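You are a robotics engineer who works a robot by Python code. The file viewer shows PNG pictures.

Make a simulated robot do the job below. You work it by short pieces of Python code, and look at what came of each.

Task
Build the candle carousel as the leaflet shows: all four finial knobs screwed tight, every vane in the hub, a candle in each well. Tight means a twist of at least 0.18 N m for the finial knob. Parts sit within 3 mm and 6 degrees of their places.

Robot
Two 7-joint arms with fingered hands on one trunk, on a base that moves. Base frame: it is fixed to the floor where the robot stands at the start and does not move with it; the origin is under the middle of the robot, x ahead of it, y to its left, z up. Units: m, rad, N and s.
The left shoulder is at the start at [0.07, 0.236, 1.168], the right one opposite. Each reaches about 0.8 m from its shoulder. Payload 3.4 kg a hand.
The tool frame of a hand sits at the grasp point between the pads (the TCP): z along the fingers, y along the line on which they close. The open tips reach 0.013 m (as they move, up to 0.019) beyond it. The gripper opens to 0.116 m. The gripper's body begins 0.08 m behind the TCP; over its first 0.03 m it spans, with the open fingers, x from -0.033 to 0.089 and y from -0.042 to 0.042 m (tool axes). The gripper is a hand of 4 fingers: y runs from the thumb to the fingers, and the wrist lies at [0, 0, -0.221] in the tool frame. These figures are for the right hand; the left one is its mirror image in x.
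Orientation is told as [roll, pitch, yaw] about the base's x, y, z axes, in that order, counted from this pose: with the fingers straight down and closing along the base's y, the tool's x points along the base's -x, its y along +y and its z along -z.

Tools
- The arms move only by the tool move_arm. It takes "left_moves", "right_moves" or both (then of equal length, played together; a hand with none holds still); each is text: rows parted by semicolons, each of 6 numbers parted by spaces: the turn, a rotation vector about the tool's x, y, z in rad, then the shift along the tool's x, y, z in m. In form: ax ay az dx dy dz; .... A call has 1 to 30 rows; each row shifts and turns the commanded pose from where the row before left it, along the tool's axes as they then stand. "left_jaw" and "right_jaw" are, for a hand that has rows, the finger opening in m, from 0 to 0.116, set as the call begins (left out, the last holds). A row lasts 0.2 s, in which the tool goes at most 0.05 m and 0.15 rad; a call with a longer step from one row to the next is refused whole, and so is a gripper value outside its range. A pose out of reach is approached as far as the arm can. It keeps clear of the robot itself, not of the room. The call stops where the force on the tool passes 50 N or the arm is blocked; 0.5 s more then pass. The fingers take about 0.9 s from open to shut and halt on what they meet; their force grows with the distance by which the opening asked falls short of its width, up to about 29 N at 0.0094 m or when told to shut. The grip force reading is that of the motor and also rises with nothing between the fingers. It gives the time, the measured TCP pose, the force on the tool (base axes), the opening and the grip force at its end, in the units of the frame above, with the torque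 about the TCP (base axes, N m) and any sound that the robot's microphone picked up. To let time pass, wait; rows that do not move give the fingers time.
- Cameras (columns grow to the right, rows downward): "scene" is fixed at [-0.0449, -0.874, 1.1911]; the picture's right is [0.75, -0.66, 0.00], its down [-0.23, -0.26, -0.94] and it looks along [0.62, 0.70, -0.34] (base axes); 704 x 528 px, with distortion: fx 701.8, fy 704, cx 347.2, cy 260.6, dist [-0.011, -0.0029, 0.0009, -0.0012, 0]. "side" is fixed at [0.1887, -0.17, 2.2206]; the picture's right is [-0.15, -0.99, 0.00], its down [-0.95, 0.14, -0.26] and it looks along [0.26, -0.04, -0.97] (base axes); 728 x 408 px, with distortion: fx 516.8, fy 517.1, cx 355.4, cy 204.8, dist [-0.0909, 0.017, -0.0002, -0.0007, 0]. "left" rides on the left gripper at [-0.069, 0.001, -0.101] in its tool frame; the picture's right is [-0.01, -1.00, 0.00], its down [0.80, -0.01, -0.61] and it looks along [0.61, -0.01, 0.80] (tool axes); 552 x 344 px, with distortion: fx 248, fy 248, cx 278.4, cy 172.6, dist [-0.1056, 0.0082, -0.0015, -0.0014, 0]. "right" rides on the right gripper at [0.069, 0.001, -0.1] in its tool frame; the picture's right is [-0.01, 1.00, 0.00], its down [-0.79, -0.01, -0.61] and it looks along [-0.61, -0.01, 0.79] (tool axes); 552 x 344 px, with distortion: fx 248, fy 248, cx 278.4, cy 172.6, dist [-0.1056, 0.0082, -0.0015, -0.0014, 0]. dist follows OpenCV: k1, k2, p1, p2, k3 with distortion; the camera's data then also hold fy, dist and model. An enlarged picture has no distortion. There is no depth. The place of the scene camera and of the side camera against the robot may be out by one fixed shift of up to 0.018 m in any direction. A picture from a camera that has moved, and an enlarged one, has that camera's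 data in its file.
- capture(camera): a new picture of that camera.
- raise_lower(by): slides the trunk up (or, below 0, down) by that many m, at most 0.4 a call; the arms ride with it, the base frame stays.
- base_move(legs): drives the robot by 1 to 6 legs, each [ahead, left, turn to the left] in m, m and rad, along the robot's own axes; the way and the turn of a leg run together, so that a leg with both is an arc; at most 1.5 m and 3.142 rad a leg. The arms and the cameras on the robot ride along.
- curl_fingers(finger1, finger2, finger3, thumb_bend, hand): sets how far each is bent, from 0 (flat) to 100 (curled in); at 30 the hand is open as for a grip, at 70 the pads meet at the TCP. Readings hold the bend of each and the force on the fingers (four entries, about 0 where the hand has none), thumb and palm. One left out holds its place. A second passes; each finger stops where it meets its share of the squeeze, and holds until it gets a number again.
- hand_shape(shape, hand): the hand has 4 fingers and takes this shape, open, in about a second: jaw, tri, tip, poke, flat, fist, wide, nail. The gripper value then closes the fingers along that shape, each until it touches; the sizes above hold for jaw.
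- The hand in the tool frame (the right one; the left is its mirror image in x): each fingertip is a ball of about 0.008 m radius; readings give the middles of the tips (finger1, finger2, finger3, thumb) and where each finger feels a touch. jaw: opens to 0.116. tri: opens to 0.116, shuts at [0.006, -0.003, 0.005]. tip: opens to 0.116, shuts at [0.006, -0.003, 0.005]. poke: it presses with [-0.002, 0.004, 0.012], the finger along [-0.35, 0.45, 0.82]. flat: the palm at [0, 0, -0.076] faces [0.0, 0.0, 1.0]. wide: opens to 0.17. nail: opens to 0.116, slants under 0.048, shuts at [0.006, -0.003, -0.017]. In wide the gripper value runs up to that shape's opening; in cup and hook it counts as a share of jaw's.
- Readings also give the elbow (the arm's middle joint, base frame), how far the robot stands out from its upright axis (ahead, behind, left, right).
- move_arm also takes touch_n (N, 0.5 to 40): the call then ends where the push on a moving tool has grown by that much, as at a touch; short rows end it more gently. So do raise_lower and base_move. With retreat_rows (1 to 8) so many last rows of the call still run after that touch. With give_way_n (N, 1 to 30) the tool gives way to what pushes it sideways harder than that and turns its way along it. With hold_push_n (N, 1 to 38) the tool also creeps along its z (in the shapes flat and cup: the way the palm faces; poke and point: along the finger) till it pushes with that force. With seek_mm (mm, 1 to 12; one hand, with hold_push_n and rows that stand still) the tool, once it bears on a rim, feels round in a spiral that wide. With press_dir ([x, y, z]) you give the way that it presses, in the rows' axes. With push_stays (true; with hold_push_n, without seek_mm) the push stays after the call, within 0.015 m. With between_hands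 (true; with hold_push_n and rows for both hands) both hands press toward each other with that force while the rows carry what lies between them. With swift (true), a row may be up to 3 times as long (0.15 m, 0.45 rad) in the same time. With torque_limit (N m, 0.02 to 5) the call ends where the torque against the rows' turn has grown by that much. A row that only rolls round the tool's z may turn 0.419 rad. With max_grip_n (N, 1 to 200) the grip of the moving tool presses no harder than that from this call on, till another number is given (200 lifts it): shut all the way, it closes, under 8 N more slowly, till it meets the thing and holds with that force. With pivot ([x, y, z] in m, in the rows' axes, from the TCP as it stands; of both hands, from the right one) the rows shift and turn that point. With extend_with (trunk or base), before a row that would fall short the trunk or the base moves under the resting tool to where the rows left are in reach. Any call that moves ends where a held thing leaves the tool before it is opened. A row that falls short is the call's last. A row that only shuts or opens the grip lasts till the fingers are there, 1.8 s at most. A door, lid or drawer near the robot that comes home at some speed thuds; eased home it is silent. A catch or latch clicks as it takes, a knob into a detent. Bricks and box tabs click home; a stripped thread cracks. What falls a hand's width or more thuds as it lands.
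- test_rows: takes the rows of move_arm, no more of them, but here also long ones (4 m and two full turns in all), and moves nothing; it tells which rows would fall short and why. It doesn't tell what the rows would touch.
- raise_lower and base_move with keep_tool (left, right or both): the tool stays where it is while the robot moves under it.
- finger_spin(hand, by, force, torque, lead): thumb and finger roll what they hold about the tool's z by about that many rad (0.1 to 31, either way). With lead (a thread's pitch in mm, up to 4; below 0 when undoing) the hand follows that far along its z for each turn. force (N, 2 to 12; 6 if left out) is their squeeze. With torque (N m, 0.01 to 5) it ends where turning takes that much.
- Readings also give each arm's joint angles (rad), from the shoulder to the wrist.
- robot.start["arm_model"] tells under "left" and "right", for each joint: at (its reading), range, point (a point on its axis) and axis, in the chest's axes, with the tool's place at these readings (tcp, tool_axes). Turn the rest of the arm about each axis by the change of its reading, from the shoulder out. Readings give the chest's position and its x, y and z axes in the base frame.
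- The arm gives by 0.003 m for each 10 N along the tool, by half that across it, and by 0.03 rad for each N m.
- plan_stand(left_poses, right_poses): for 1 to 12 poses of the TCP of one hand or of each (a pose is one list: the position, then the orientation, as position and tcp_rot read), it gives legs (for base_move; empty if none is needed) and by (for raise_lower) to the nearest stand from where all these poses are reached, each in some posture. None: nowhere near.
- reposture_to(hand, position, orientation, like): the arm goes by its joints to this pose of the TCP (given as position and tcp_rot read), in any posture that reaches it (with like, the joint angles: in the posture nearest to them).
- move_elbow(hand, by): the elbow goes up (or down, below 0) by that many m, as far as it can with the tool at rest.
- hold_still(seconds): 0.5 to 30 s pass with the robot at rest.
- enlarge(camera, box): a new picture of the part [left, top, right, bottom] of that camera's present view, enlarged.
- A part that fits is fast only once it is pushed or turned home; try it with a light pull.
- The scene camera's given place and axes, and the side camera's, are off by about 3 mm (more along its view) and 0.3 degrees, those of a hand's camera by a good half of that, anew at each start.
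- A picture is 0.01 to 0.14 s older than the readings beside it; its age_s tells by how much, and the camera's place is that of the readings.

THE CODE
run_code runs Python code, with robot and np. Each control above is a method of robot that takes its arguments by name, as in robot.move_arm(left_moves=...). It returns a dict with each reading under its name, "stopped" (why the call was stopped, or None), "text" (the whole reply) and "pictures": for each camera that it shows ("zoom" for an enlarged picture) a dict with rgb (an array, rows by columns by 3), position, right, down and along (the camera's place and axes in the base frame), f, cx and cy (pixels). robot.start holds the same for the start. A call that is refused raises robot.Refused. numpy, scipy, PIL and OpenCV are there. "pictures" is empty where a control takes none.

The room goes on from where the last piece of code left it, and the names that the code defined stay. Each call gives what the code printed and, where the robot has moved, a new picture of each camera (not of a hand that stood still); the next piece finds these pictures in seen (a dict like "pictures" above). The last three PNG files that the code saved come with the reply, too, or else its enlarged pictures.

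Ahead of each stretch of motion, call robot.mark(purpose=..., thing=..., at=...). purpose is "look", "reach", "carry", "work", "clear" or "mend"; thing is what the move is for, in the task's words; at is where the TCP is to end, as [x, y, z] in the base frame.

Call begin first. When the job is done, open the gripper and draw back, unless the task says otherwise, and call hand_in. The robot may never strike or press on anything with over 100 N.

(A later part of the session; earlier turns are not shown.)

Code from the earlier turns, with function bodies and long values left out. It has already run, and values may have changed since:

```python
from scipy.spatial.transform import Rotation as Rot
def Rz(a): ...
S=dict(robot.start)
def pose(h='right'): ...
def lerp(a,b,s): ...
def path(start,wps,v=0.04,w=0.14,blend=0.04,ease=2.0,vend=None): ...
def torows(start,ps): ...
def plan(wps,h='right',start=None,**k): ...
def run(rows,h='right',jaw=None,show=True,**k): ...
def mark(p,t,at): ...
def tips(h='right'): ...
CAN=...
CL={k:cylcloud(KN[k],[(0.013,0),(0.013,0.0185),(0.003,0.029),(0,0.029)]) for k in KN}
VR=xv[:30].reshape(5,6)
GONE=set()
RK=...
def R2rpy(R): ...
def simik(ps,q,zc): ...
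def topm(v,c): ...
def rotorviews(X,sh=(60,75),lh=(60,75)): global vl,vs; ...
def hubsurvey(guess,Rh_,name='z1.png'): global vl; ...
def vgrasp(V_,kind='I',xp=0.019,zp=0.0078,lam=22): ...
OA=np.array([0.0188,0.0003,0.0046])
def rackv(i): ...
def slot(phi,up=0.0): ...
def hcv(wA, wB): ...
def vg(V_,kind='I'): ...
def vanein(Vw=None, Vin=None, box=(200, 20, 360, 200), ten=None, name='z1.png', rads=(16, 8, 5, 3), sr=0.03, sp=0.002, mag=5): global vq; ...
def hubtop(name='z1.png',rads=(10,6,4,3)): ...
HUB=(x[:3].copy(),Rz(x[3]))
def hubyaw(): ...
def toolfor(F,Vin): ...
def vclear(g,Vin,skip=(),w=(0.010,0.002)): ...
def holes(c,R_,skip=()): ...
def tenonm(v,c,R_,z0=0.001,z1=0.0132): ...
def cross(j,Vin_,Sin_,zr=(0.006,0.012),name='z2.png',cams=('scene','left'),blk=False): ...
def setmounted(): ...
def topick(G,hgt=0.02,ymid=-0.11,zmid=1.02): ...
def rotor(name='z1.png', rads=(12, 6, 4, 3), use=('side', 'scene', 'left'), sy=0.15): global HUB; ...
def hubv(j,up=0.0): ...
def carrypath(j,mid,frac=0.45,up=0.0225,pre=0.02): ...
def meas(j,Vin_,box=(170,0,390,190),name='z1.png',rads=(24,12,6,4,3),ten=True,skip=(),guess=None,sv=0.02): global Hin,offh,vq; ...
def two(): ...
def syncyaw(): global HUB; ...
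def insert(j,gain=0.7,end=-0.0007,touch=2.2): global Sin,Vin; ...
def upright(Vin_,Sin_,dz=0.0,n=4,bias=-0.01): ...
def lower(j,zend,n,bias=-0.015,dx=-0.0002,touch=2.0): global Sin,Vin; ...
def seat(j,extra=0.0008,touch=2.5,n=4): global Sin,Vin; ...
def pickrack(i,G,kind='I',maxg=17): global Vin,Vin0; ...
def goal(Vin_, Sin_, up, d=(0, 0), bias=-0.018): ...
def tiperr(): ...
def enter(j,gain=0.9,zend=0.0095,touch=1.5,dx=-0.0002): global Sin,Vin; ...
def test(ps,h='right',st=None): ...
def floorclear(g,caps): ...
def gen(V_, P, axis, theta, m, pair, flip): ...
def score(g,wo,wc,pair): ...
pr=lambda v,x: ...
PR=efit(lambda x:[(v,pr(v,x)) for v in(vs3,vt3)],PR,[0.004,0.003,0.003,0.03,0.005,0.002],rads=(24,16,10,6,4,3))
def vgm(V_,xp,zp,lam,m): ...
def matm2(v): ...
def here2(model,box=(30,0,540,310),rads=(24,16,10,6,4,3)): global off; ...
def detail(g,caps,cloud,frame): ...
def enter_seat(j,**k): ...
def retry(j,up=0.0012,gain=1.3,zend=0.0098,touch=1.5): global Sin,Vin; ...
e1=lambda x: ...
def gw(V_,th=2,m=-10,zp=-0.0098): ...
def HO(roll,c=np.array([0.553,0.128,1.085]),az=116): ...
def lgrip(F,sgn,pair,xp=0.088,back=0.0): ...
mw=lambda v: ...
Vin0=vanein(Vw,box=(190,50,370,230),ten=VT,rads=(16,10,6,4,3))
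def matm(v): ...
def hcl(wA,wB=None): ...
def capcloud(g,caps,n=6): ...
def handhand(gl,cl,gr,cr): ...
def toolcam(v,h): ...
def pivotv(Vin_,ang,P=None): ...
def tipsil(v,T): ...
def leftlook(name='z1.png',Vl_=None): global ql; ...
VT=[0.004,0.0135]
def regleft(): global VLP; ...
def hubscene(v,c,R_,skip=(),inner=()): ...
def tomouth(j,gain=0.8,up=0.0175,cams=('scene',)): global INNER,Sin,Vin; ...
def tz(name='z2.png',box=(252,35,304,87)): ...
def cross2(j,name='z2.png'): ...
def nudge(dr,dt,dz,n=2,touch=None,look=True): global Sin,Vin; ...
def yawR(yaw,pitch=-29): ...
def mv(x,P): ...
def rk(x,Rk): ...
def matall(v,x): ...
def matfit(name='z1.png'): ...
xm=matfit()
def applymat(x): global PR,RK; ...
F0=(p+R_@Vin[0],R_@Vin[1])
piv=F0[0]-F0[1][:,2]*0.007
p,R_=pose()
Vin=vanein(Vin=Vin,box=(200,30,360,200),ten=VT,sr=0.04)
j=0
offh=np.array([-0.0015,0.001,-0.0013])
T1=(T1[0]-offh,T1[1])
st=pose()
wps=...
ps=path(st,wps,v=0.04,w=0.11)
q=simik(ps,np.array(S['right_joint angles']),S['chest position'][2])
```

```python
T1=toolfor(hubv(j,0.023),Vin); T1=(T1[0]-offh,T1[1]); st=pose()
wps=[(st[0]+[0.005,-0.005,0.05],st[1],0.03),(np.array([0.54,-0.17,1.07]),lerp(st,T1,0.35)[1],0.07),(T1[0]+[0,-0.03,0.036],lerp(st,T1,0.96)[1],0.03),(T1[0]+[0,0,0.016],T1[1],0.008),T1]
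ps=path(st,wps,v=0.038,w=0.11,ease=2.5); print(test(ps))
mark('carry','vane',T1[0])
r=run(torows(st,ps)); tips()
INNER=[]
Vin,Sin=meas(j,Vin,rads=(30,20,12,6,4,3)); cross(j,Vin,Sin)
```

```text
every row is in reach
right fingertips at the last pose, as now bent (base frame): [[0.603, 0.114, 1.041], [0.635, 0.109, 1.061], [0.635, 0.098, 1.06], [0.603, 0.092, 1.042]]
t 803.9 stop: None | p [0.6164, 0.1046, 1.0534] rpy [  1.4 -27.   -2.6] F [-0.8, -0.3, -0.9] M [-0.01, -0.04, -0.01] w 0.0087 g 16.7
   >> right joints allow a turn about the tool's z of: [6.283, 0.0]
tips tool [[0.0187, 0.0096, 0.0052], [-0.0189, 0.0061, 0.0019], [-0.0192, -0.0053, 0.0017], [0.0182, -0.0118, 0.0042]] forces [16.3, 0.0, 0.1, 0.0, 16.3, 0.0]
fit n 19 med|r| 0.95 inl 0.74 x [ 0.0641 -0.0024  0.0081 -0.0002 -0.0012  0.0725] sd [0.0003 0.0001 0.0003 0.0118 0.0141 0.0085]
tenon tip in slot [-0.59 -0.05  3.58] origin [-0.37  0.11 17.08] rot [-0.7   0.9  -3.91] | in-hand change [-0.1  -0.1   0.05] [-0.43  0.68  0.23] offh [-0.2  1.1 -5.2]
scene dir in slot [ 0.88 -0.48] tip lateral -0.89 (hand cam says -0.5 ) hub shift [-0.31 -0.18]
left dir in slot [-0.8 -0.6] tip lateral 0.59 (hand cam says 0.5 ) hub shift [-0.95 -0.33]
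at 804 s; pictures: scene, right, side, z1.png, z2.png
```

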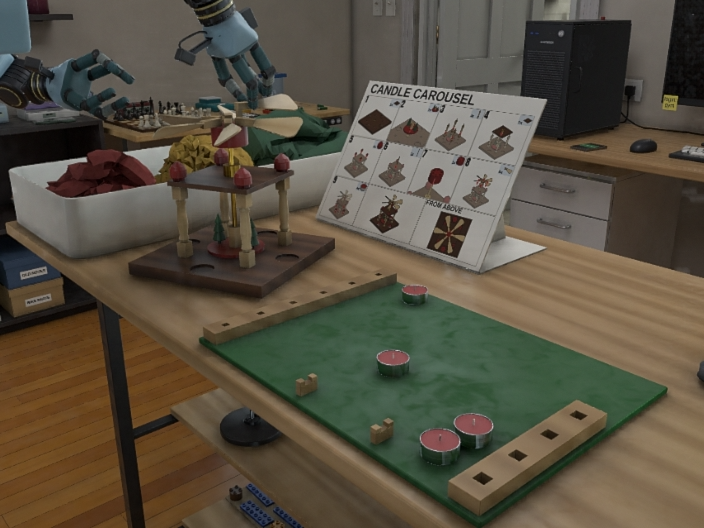

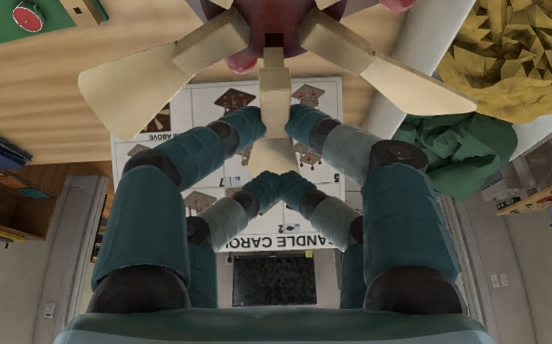

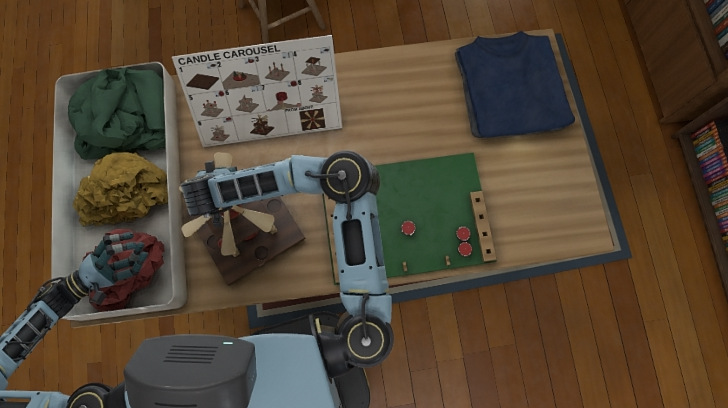

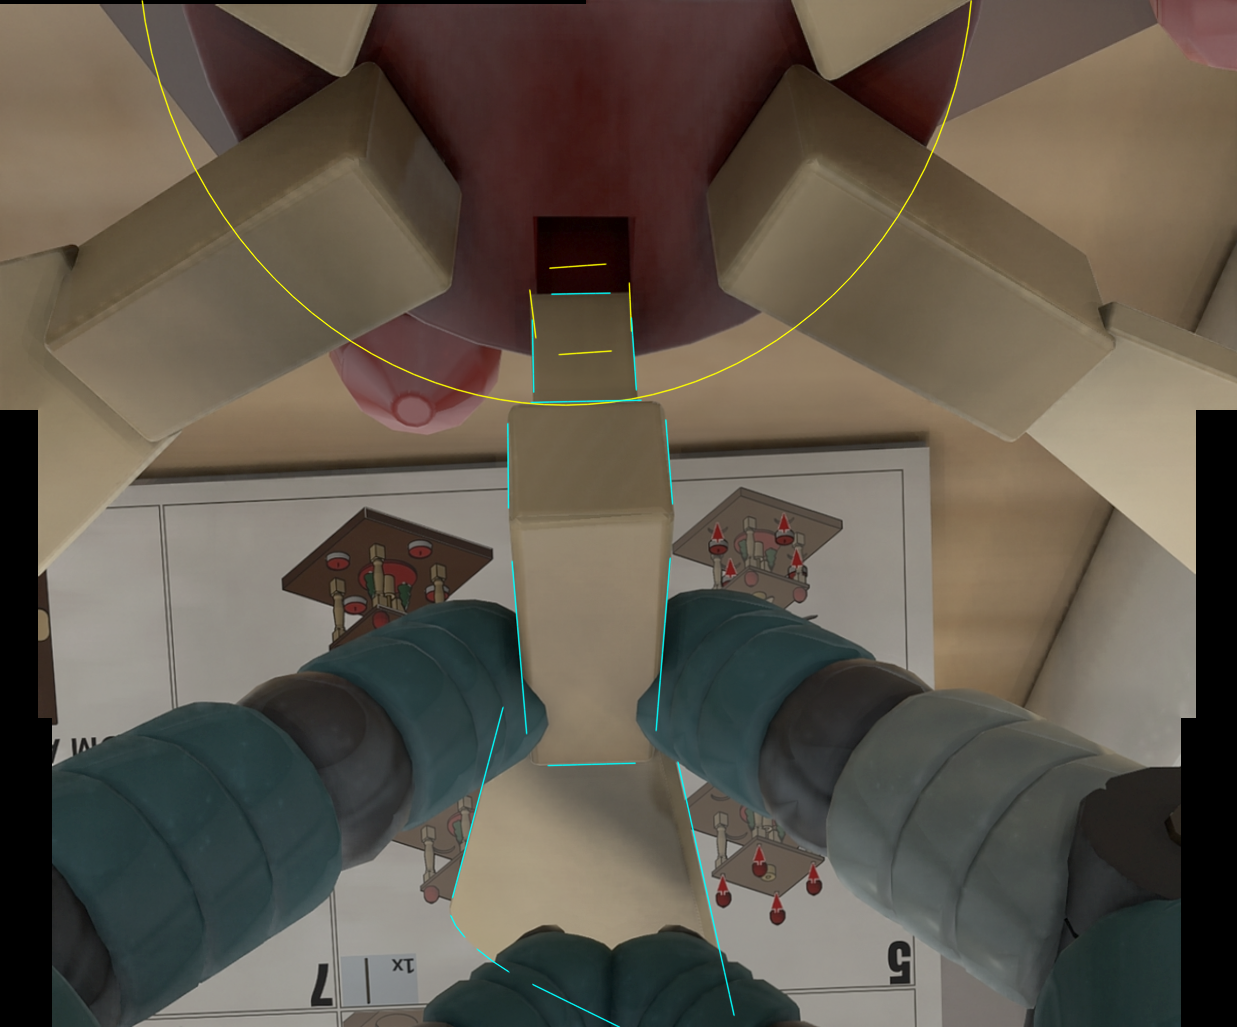

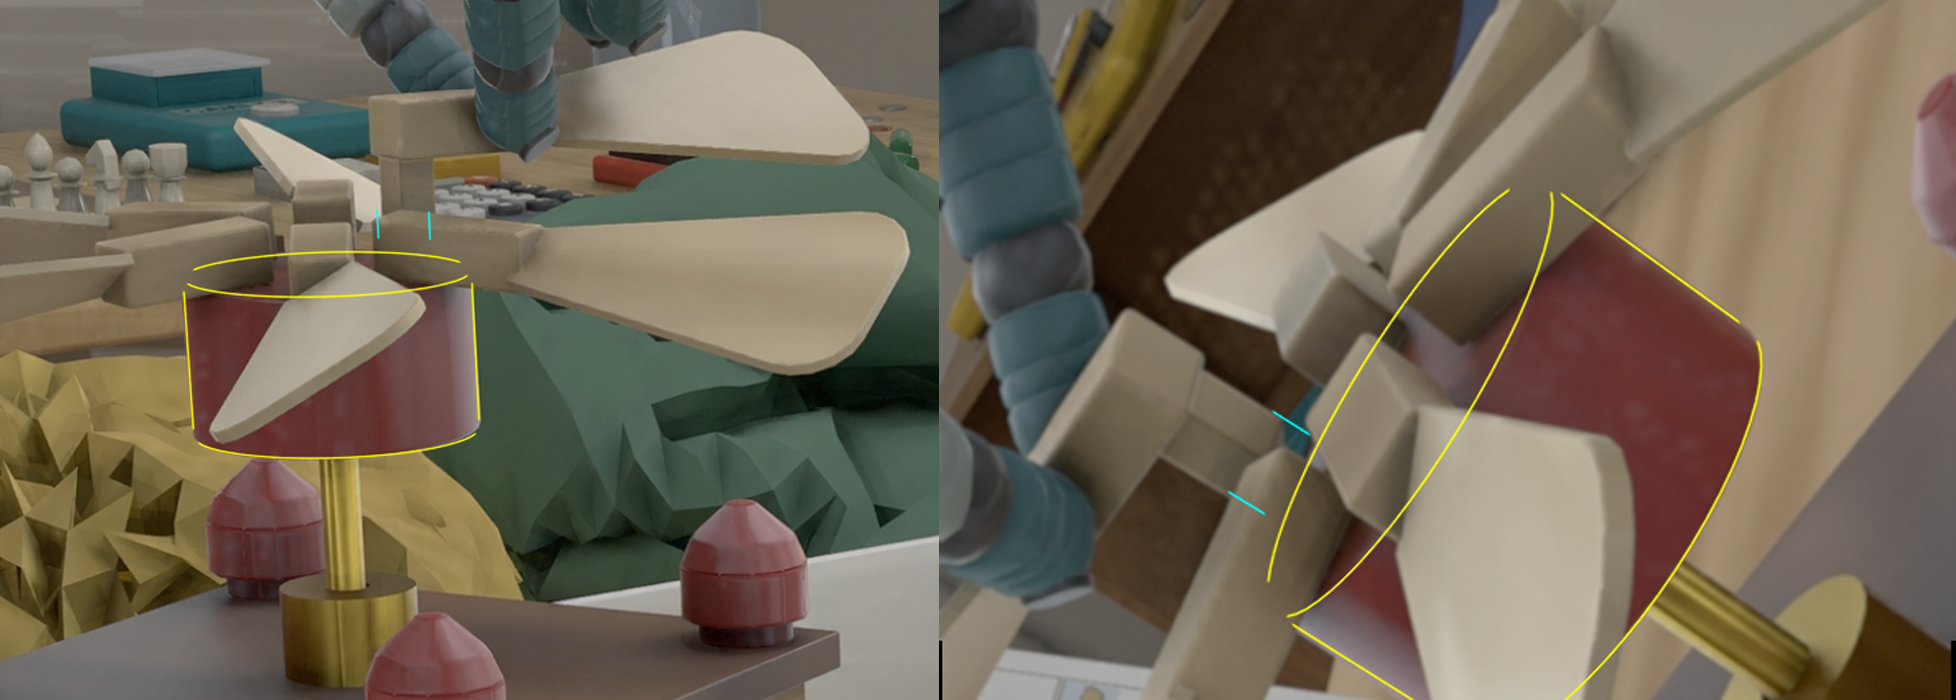

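```python
INNER=[0]; offh=np.array([0.000,-0.001,0.001])
Vin,Sin=meas(j,Vin,rads=(16,10,6,4,3)); cross2(j,name='z2.png')
Rw_=pose()[1]@Hin[1]; print('hub yaw now',np.degrees(np.arctan2(Rw_[1,0],Rw_[0,0])),'stored',hubyaw(), 'tilt',np.degrees(Rw_[:2,2])); print(S['right_joint angles'])
```

```text
fit n 43 med|r| 0.31 inl 0.86 x [ 0.0672 -0.0006  0.0125 -0.0044 -0.0078 -0.0175] sd [0.0001 0.0001 0.0002 0.0088 0.0059 0.0073]
tenon tip in slot [ 0.22 -0.34  8.72] origin [ 0.51 -0.21 22.22] rot [-0.56  1.26  1.26] | in-hand change [-0.01 -0.    0.02] [-0.07  0.01  0.01] offh [ 0.5 -0.9  0.1]
fit n 38 med|r| 0.55 inl 0.74 x [ 0.0003 -0.0004] sd [0.0001 0.0001]
dir [ 0.88 -0.48  0.  ] correction to hand-cam estimate (lat,z) [ 0.26 -0.44] hub shift [-0.33 -0.12] hand cam tip [ 0.22 -0.34  8.72]
hub yaw now -4.355825703589063 stored -3.3549835108052934 tilt [-0.4315  0.2807]
[1.751, 0.307, -1.895, 1.742, -1.936, 1.288, -2.997]
at 804 s; pictures: z1.png, z2.png
```

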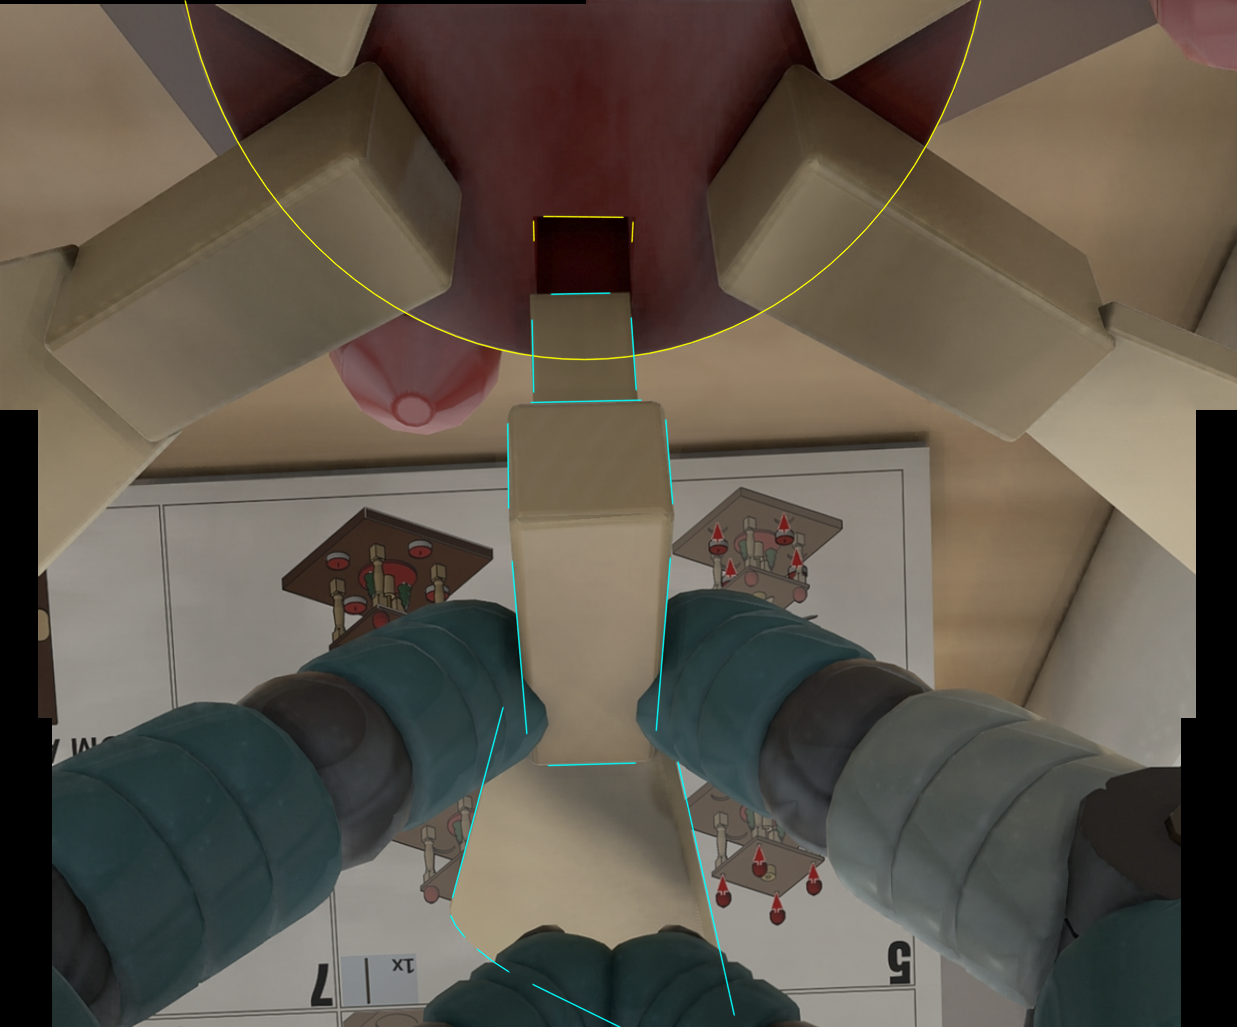

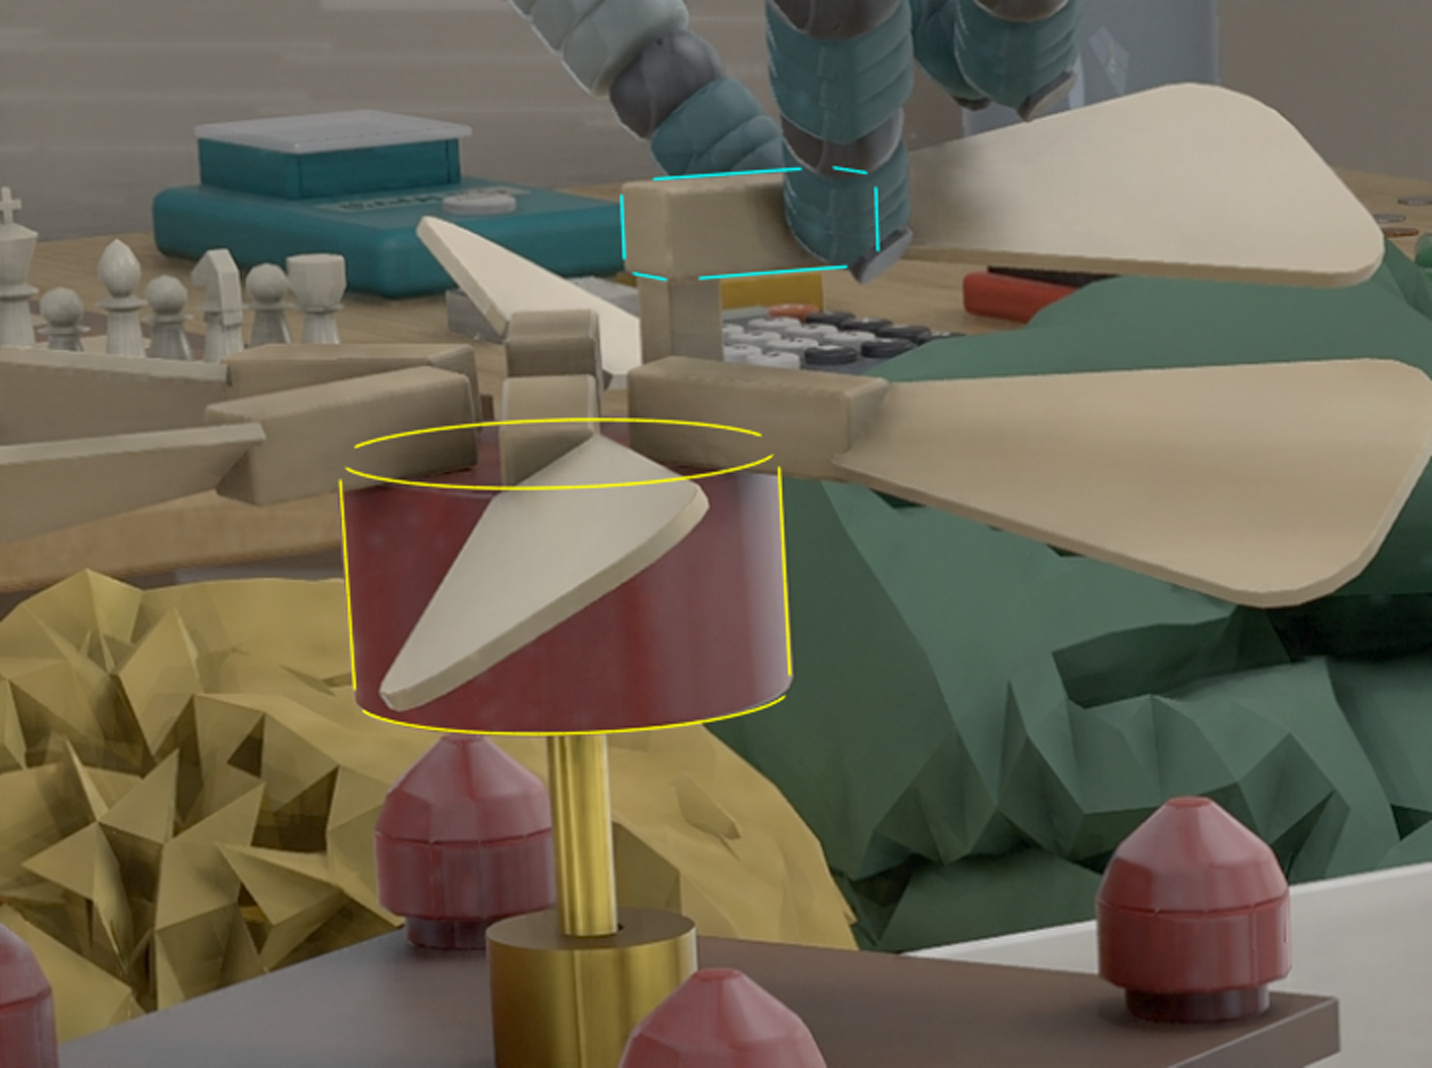

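```python
tg=goal(Vin,Sin,0.0152,(0.0,0.0),bias=-0.018)
st=pose(); ps=[(lerp(st,tg,a)[0]*[1,1,0]+lerp(st,tg,b)[0]*[0,0,1],lerp(st,tg,a)[1]) for a,b in((0.4,0.15),(0.8,0.42),(1,0.7),(1,0.9),(1,1))]
r=run(torows(st,ps),touch_n=2.5); tips()
Vin,Sin=meas(j,Vin,rads=(16,10,6,4,3),name=None)
tz('z1.png',box=(240,35,292,87)); cross2(j,name='z2.png')
```

```text
t 805.2 stop: None | p [0.6154, 0.1028, 1.0479] rpy [  2.1 -29.   -3.9] F [1.0, -0.2, -1.1] M [0.01, 0.02, 0.02] w 0.0087 g 17.4
   >> right joints allow a turn about the tool's z of: [6.283, -0.175]
tips tool [[0.0187, 0.0096, 0.0052], [-0.0189, 0.0061, 0.0019], [-0.0192, -0.0053, 0.0017], [0.0182, -0.0118, 0.0042]] forces [16.3, 0.0, 0.0, 0.0, 16.4, 0.0]
fit n 45 med|r| 0.38 inl 0.91 x [ 0.0641 -0.0015  0.0073 -0.0023 -0.0077 -0.0153] sd [0.0001 0.0001 0.0002 0.0085 0.0051 0.0075]
tenon tip in slot [-0.43  0.31  3.41] origin [-0.57  0.33 16.91] rot [-0.09 -0.63  0.01] | in-hand change [ 0.   -0.   -0.08] [-0.03  0.17 -0.11] offh [-0.2  0.7  1.4]
fit n 34 med|r| 0.48 inl 0.79 x [ 0.0008 -0.0014] sd [0.0002 0.0001]
dir [ 0.88 -0.48  0.  ] correction to hand-cam estimate (lat,z) [ 0.8  -1.43] hub shift [-0.34 -0.16] hand cam tip [-0.43  0.31  3.41]
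at 805 s; pictures: scene, right, side, z1.png, z2.png
```

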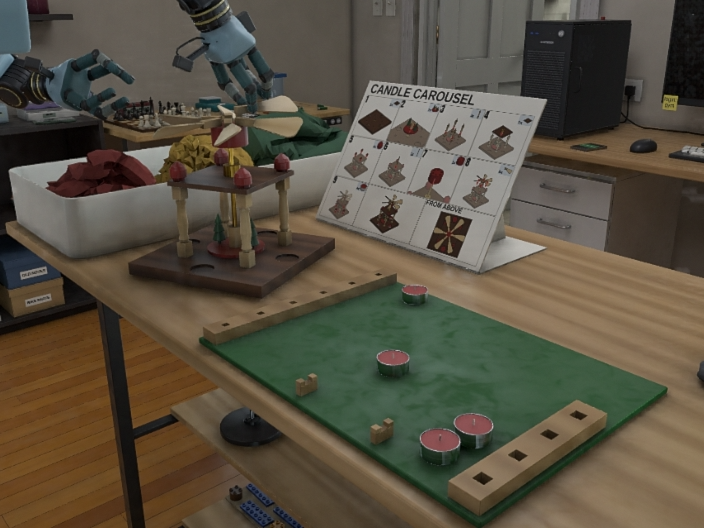

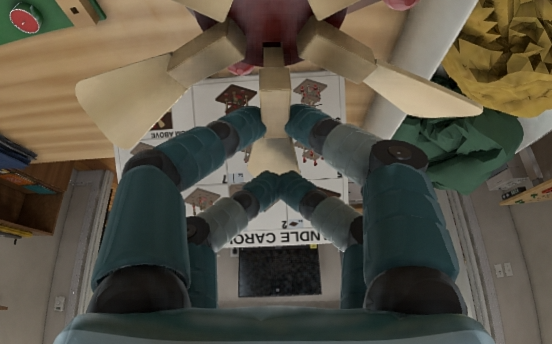

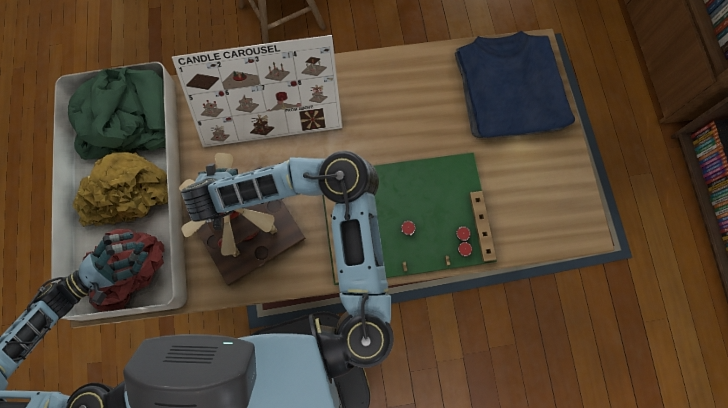

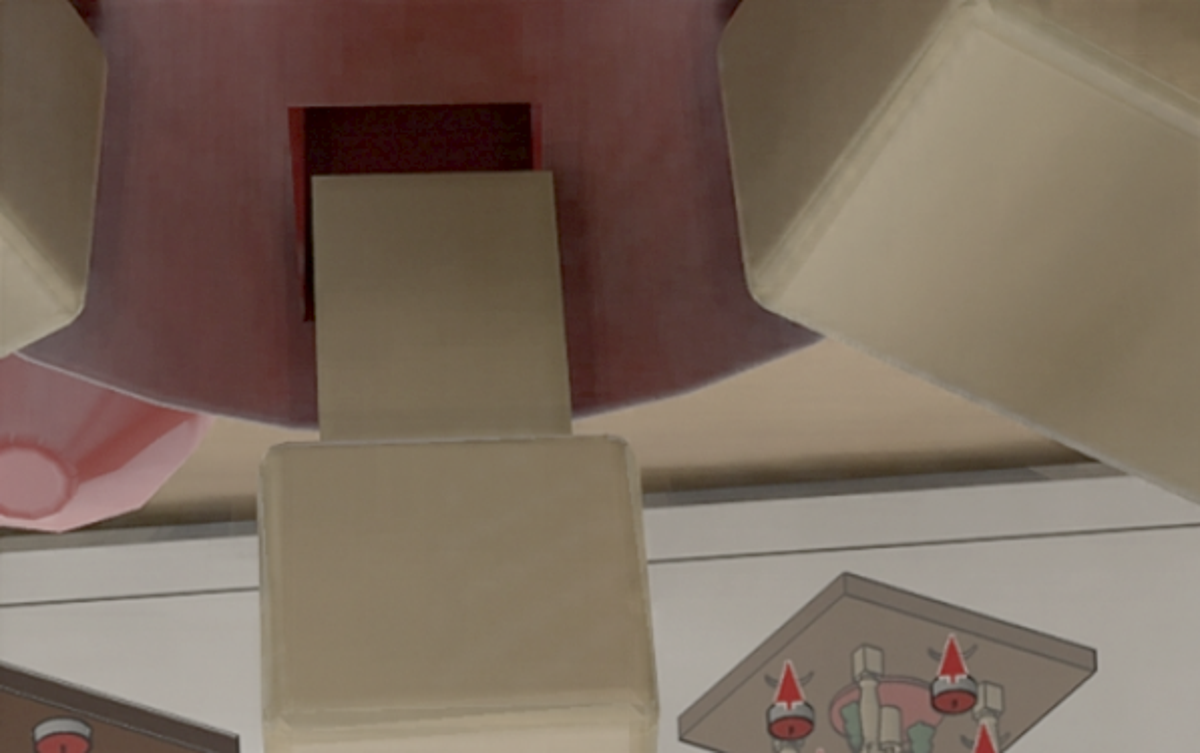

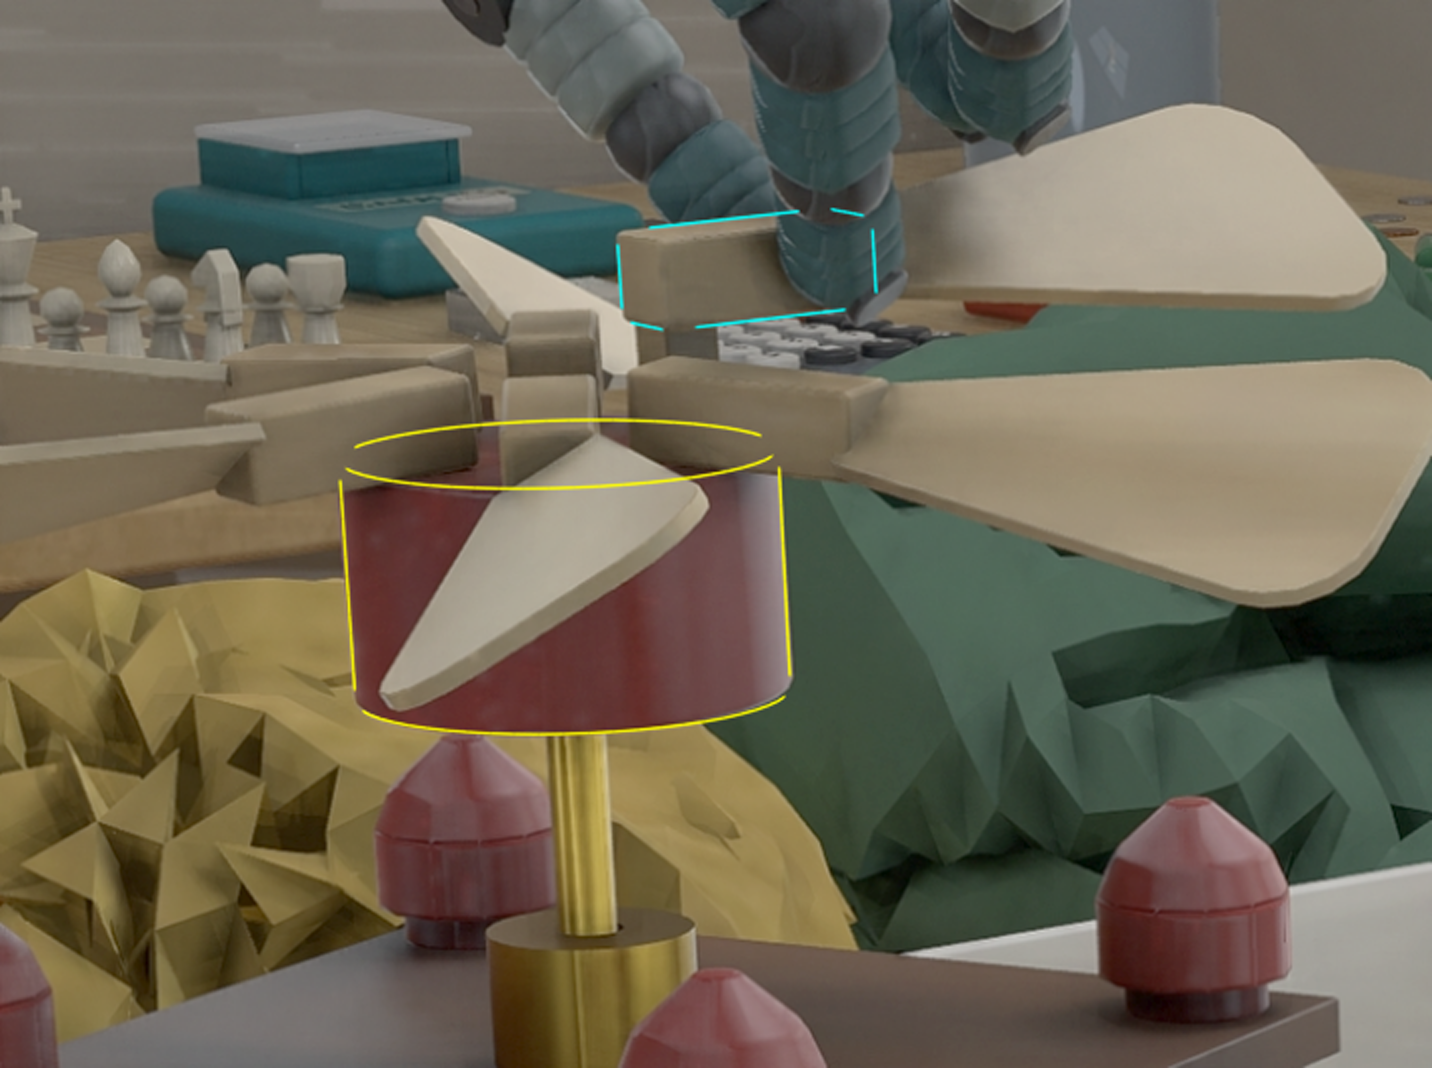

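```python
def nudge(dr,dt,dz,n=2,touch=None,sk=False):
    global Vin,Sin
    p,R_=pose(); rad=R_@Sin[1][:,0]; tan=R_@Sin[1][:,1]
    ps=[(p+((rad*dr+tan*dt)*(s**2 if dz>0 else s**0.5)+np.array([0,0,dz])*s)*0.001,R_) for s in np.linspace(0,1,n+1)[1:]]
    r=run(torows(pose(),ps),**({'touch_n':touch} if touch else {})); tips()
    Vin,Sin=meas(j,Vin,rads=(16,10,6,4,3),skip=(j,) if sk else (),name=None,ten=not sk,sv=0.03)
    tz('z1.png',box=(240,35,292,87)); cross2(j,name='z2.png'); return r
mark('work','vane',goal(Vin,Sin,0)[0])
r=nudge(-0.6,-0.55,-1.6,n=3)
```

```text
t 806.7 stop: None | p [0.6159, 0.1021, 1.0468] rpy [  2.1 -29.   -3.9] F [0.7, 0.6, 0.9] M [-0.02, -0.02, 0.03] w 0.0087 g 16.6
   >> right joints allow a turn about the tool's z of: [6.283, -0.175]
tips tool [[0.0187, 0.0096, 0.0052], [-0.0189, 0.0061, 0.0019], [-0.0192, -0.0053, 0.0017], [0.0182, -0.0118, 0.0042]] forces [16.4, 0.0, 0.1, 0.0, 16.4, 0.0]
fit n 35 med|r| 0.22 inl 0.94 x [ 0.0631 -0.0008  0.0047  0.009   0.0044  0.0022] sd [0.0001 0.0001 0.0002 0.0084 0.0057 0.0073]
tenon tip in slot [-0.09 -0.64  0.89] origin [-0.42 -0.45 14.39] rot [-0.76 -1.41 -0.91] | in-hand change [-0.    0.01  0.01] [-0.02 -0.08  0.08] offh [-0.4  0.8 -0.2]
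fit n 34 med|r| 0.39 inl 0.88 x [ 0.0007 -0.0008] sd [0.0001 0.0001]
dir [ 0.88 -0.48  0.  ] correction to hand-cam estimate (lat,z) [ 0.68 -0.84] hub shift [-0.33 -0.15] hand cam tip [-0.09 -0.64  0.89]
at 807 s; pictures: scene, side, z1.png, z2.png
```

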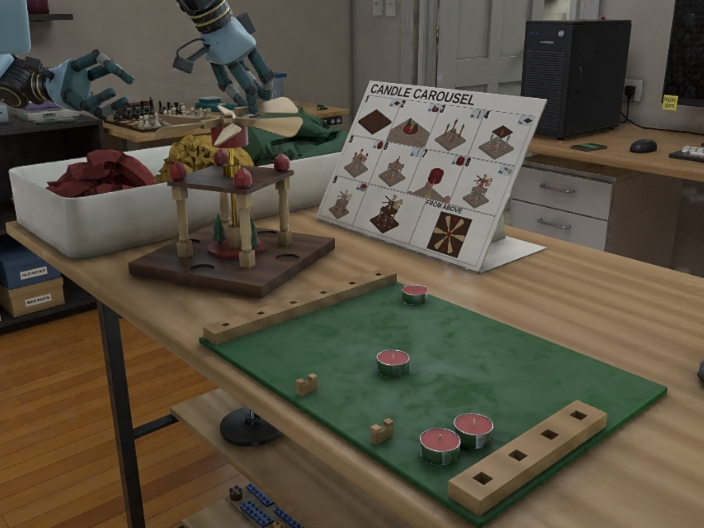

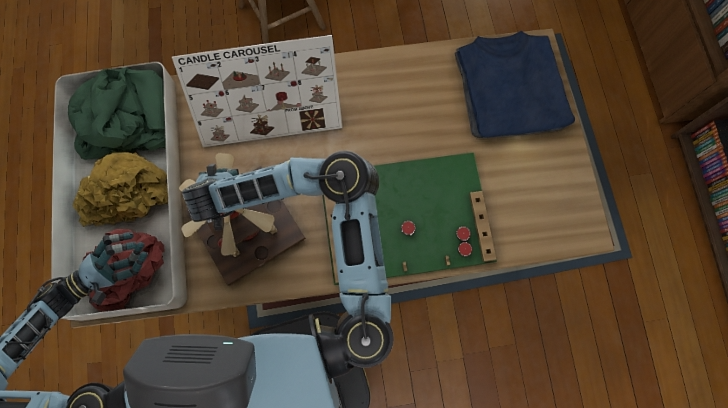

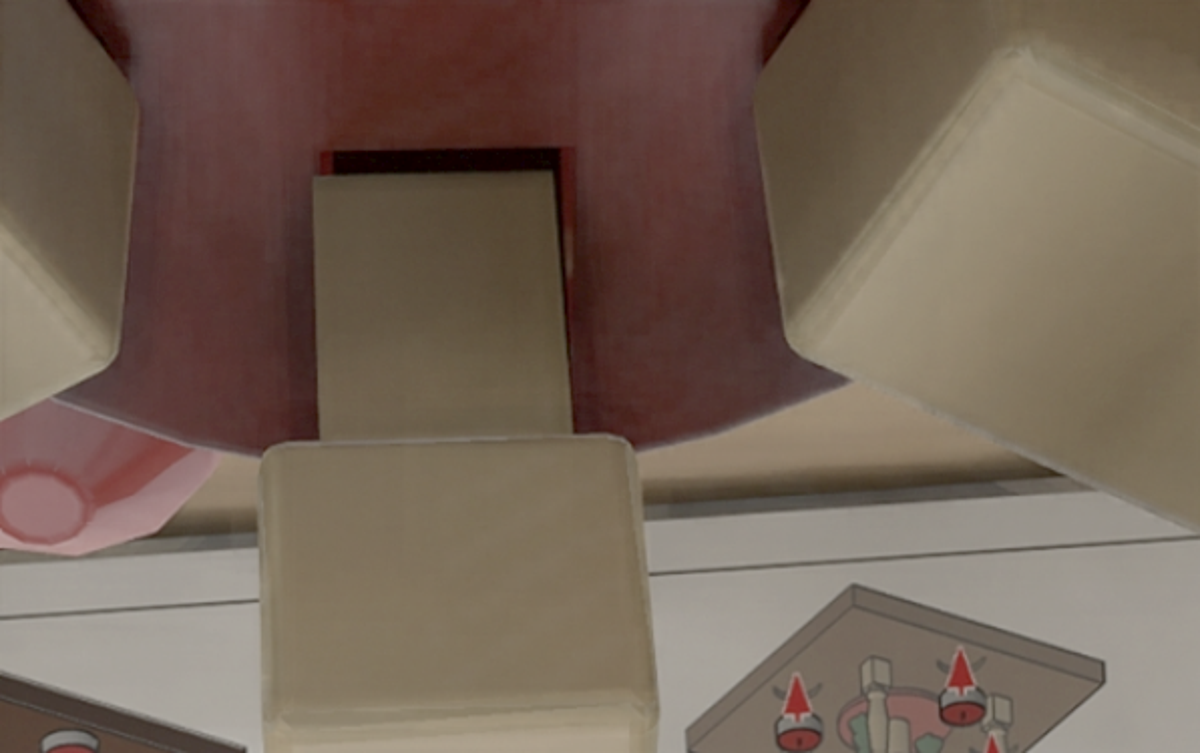

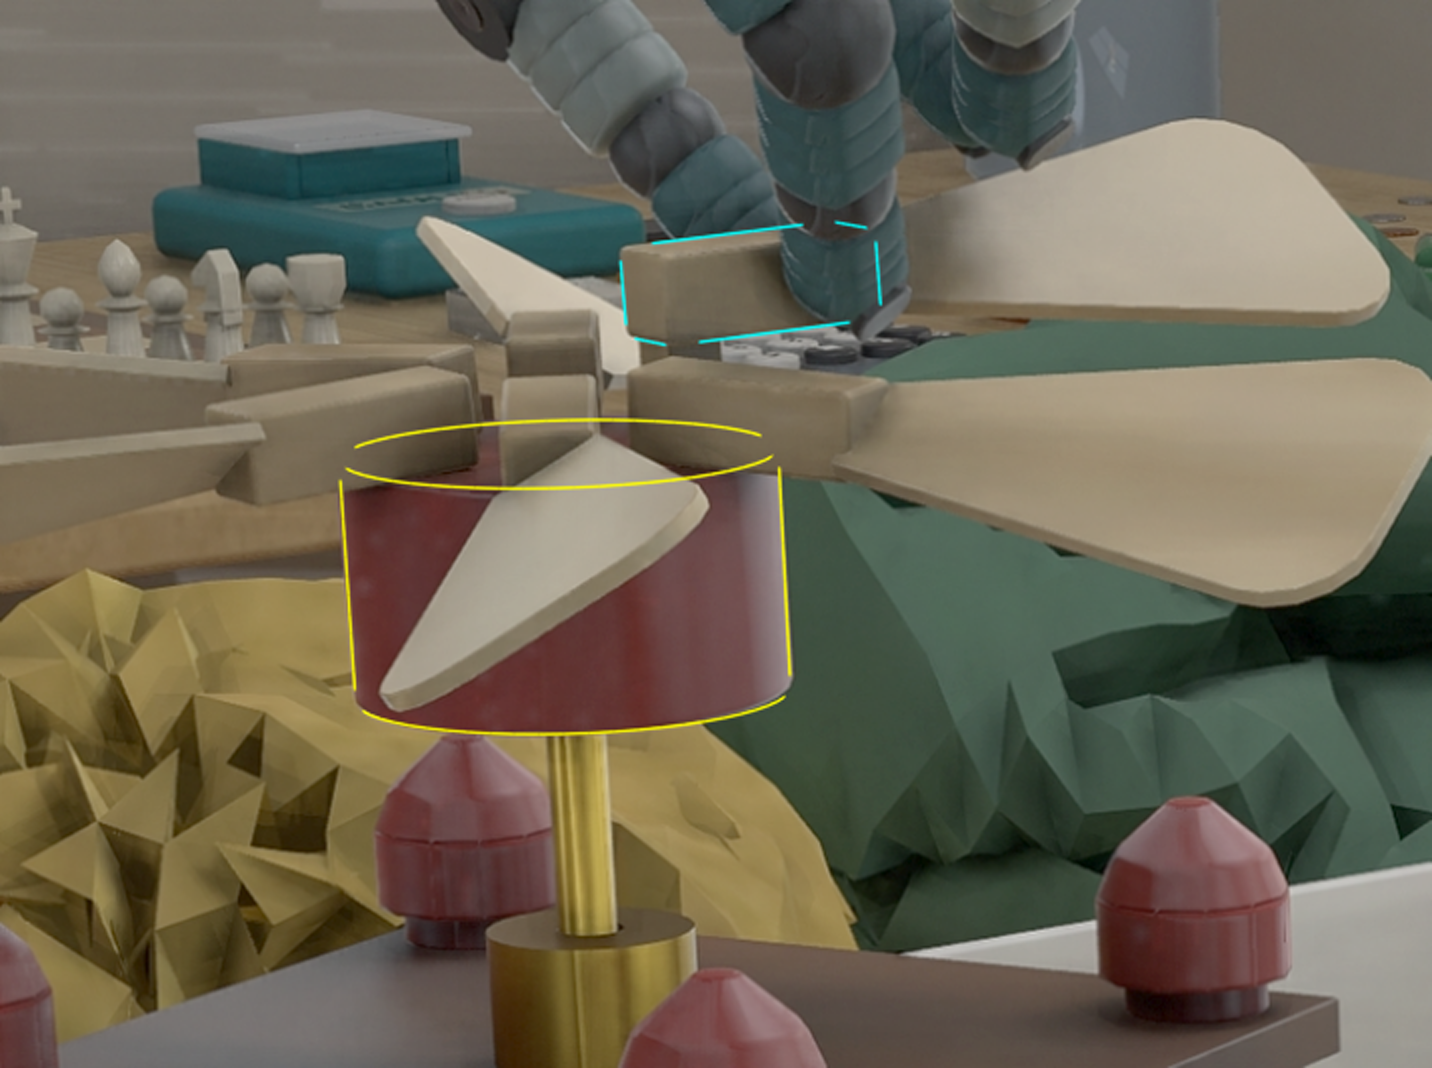

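```python
r=nudge(-0.35,0.4,0.0001,n=2)
```

```text
t 807.1 stop: None | p [0.6157, 0.1019, 1.0464] rpy [  2.1 -29.   -3.9] F [0.0, -0.3, -0.3] M [0.0, 0.04, -0.01] w 0.0087 g 16.5
   >> right joints allow a turn about the tool's z of: [6.283, -0.175]
tips tool [[0.0187, 0.0096, 0.0052], [-0.0189, 0.0061, 0.0019], [-0.0192, -0.0053, 0.0017], [0.0182, -0.0118, 0.0042]] forces [16.4, 0.1, 0.1, 0.1, 16.5, 0.0]
fit n 39 med|r| 0.36 inl 0.92 x [ 0.0621 -0.0008  0.0049  0.0091  0.0254 -0.0347] sd [0.0001 0.0001 0.0002 0.0093 0.0064 0.0076]
tenon tip in slot [-1.09  0.03  1.06] origin [-1.65  0.19 14.55] rot [-0.74 -2.37  1.21] | in-hand change [-0.01  0.01 -0.09] [0.   0.24 0.01] offh [-1.1  1.  -0.1]
fit n 32 med|r| 1.03 inl 0.66 x [-0.0004  0.0002] sd [0.0002 0.0001]
dir [ 0.88 -0.48  0.  ] correction to hand-cam estimate (lat,z) [-0.39  0.24] hub shift [-0.17 -0.33] hand cam tip [-1.09  0.03  1.06]
at 807 s; pictures: scene, side, z1.png, z2.png
```

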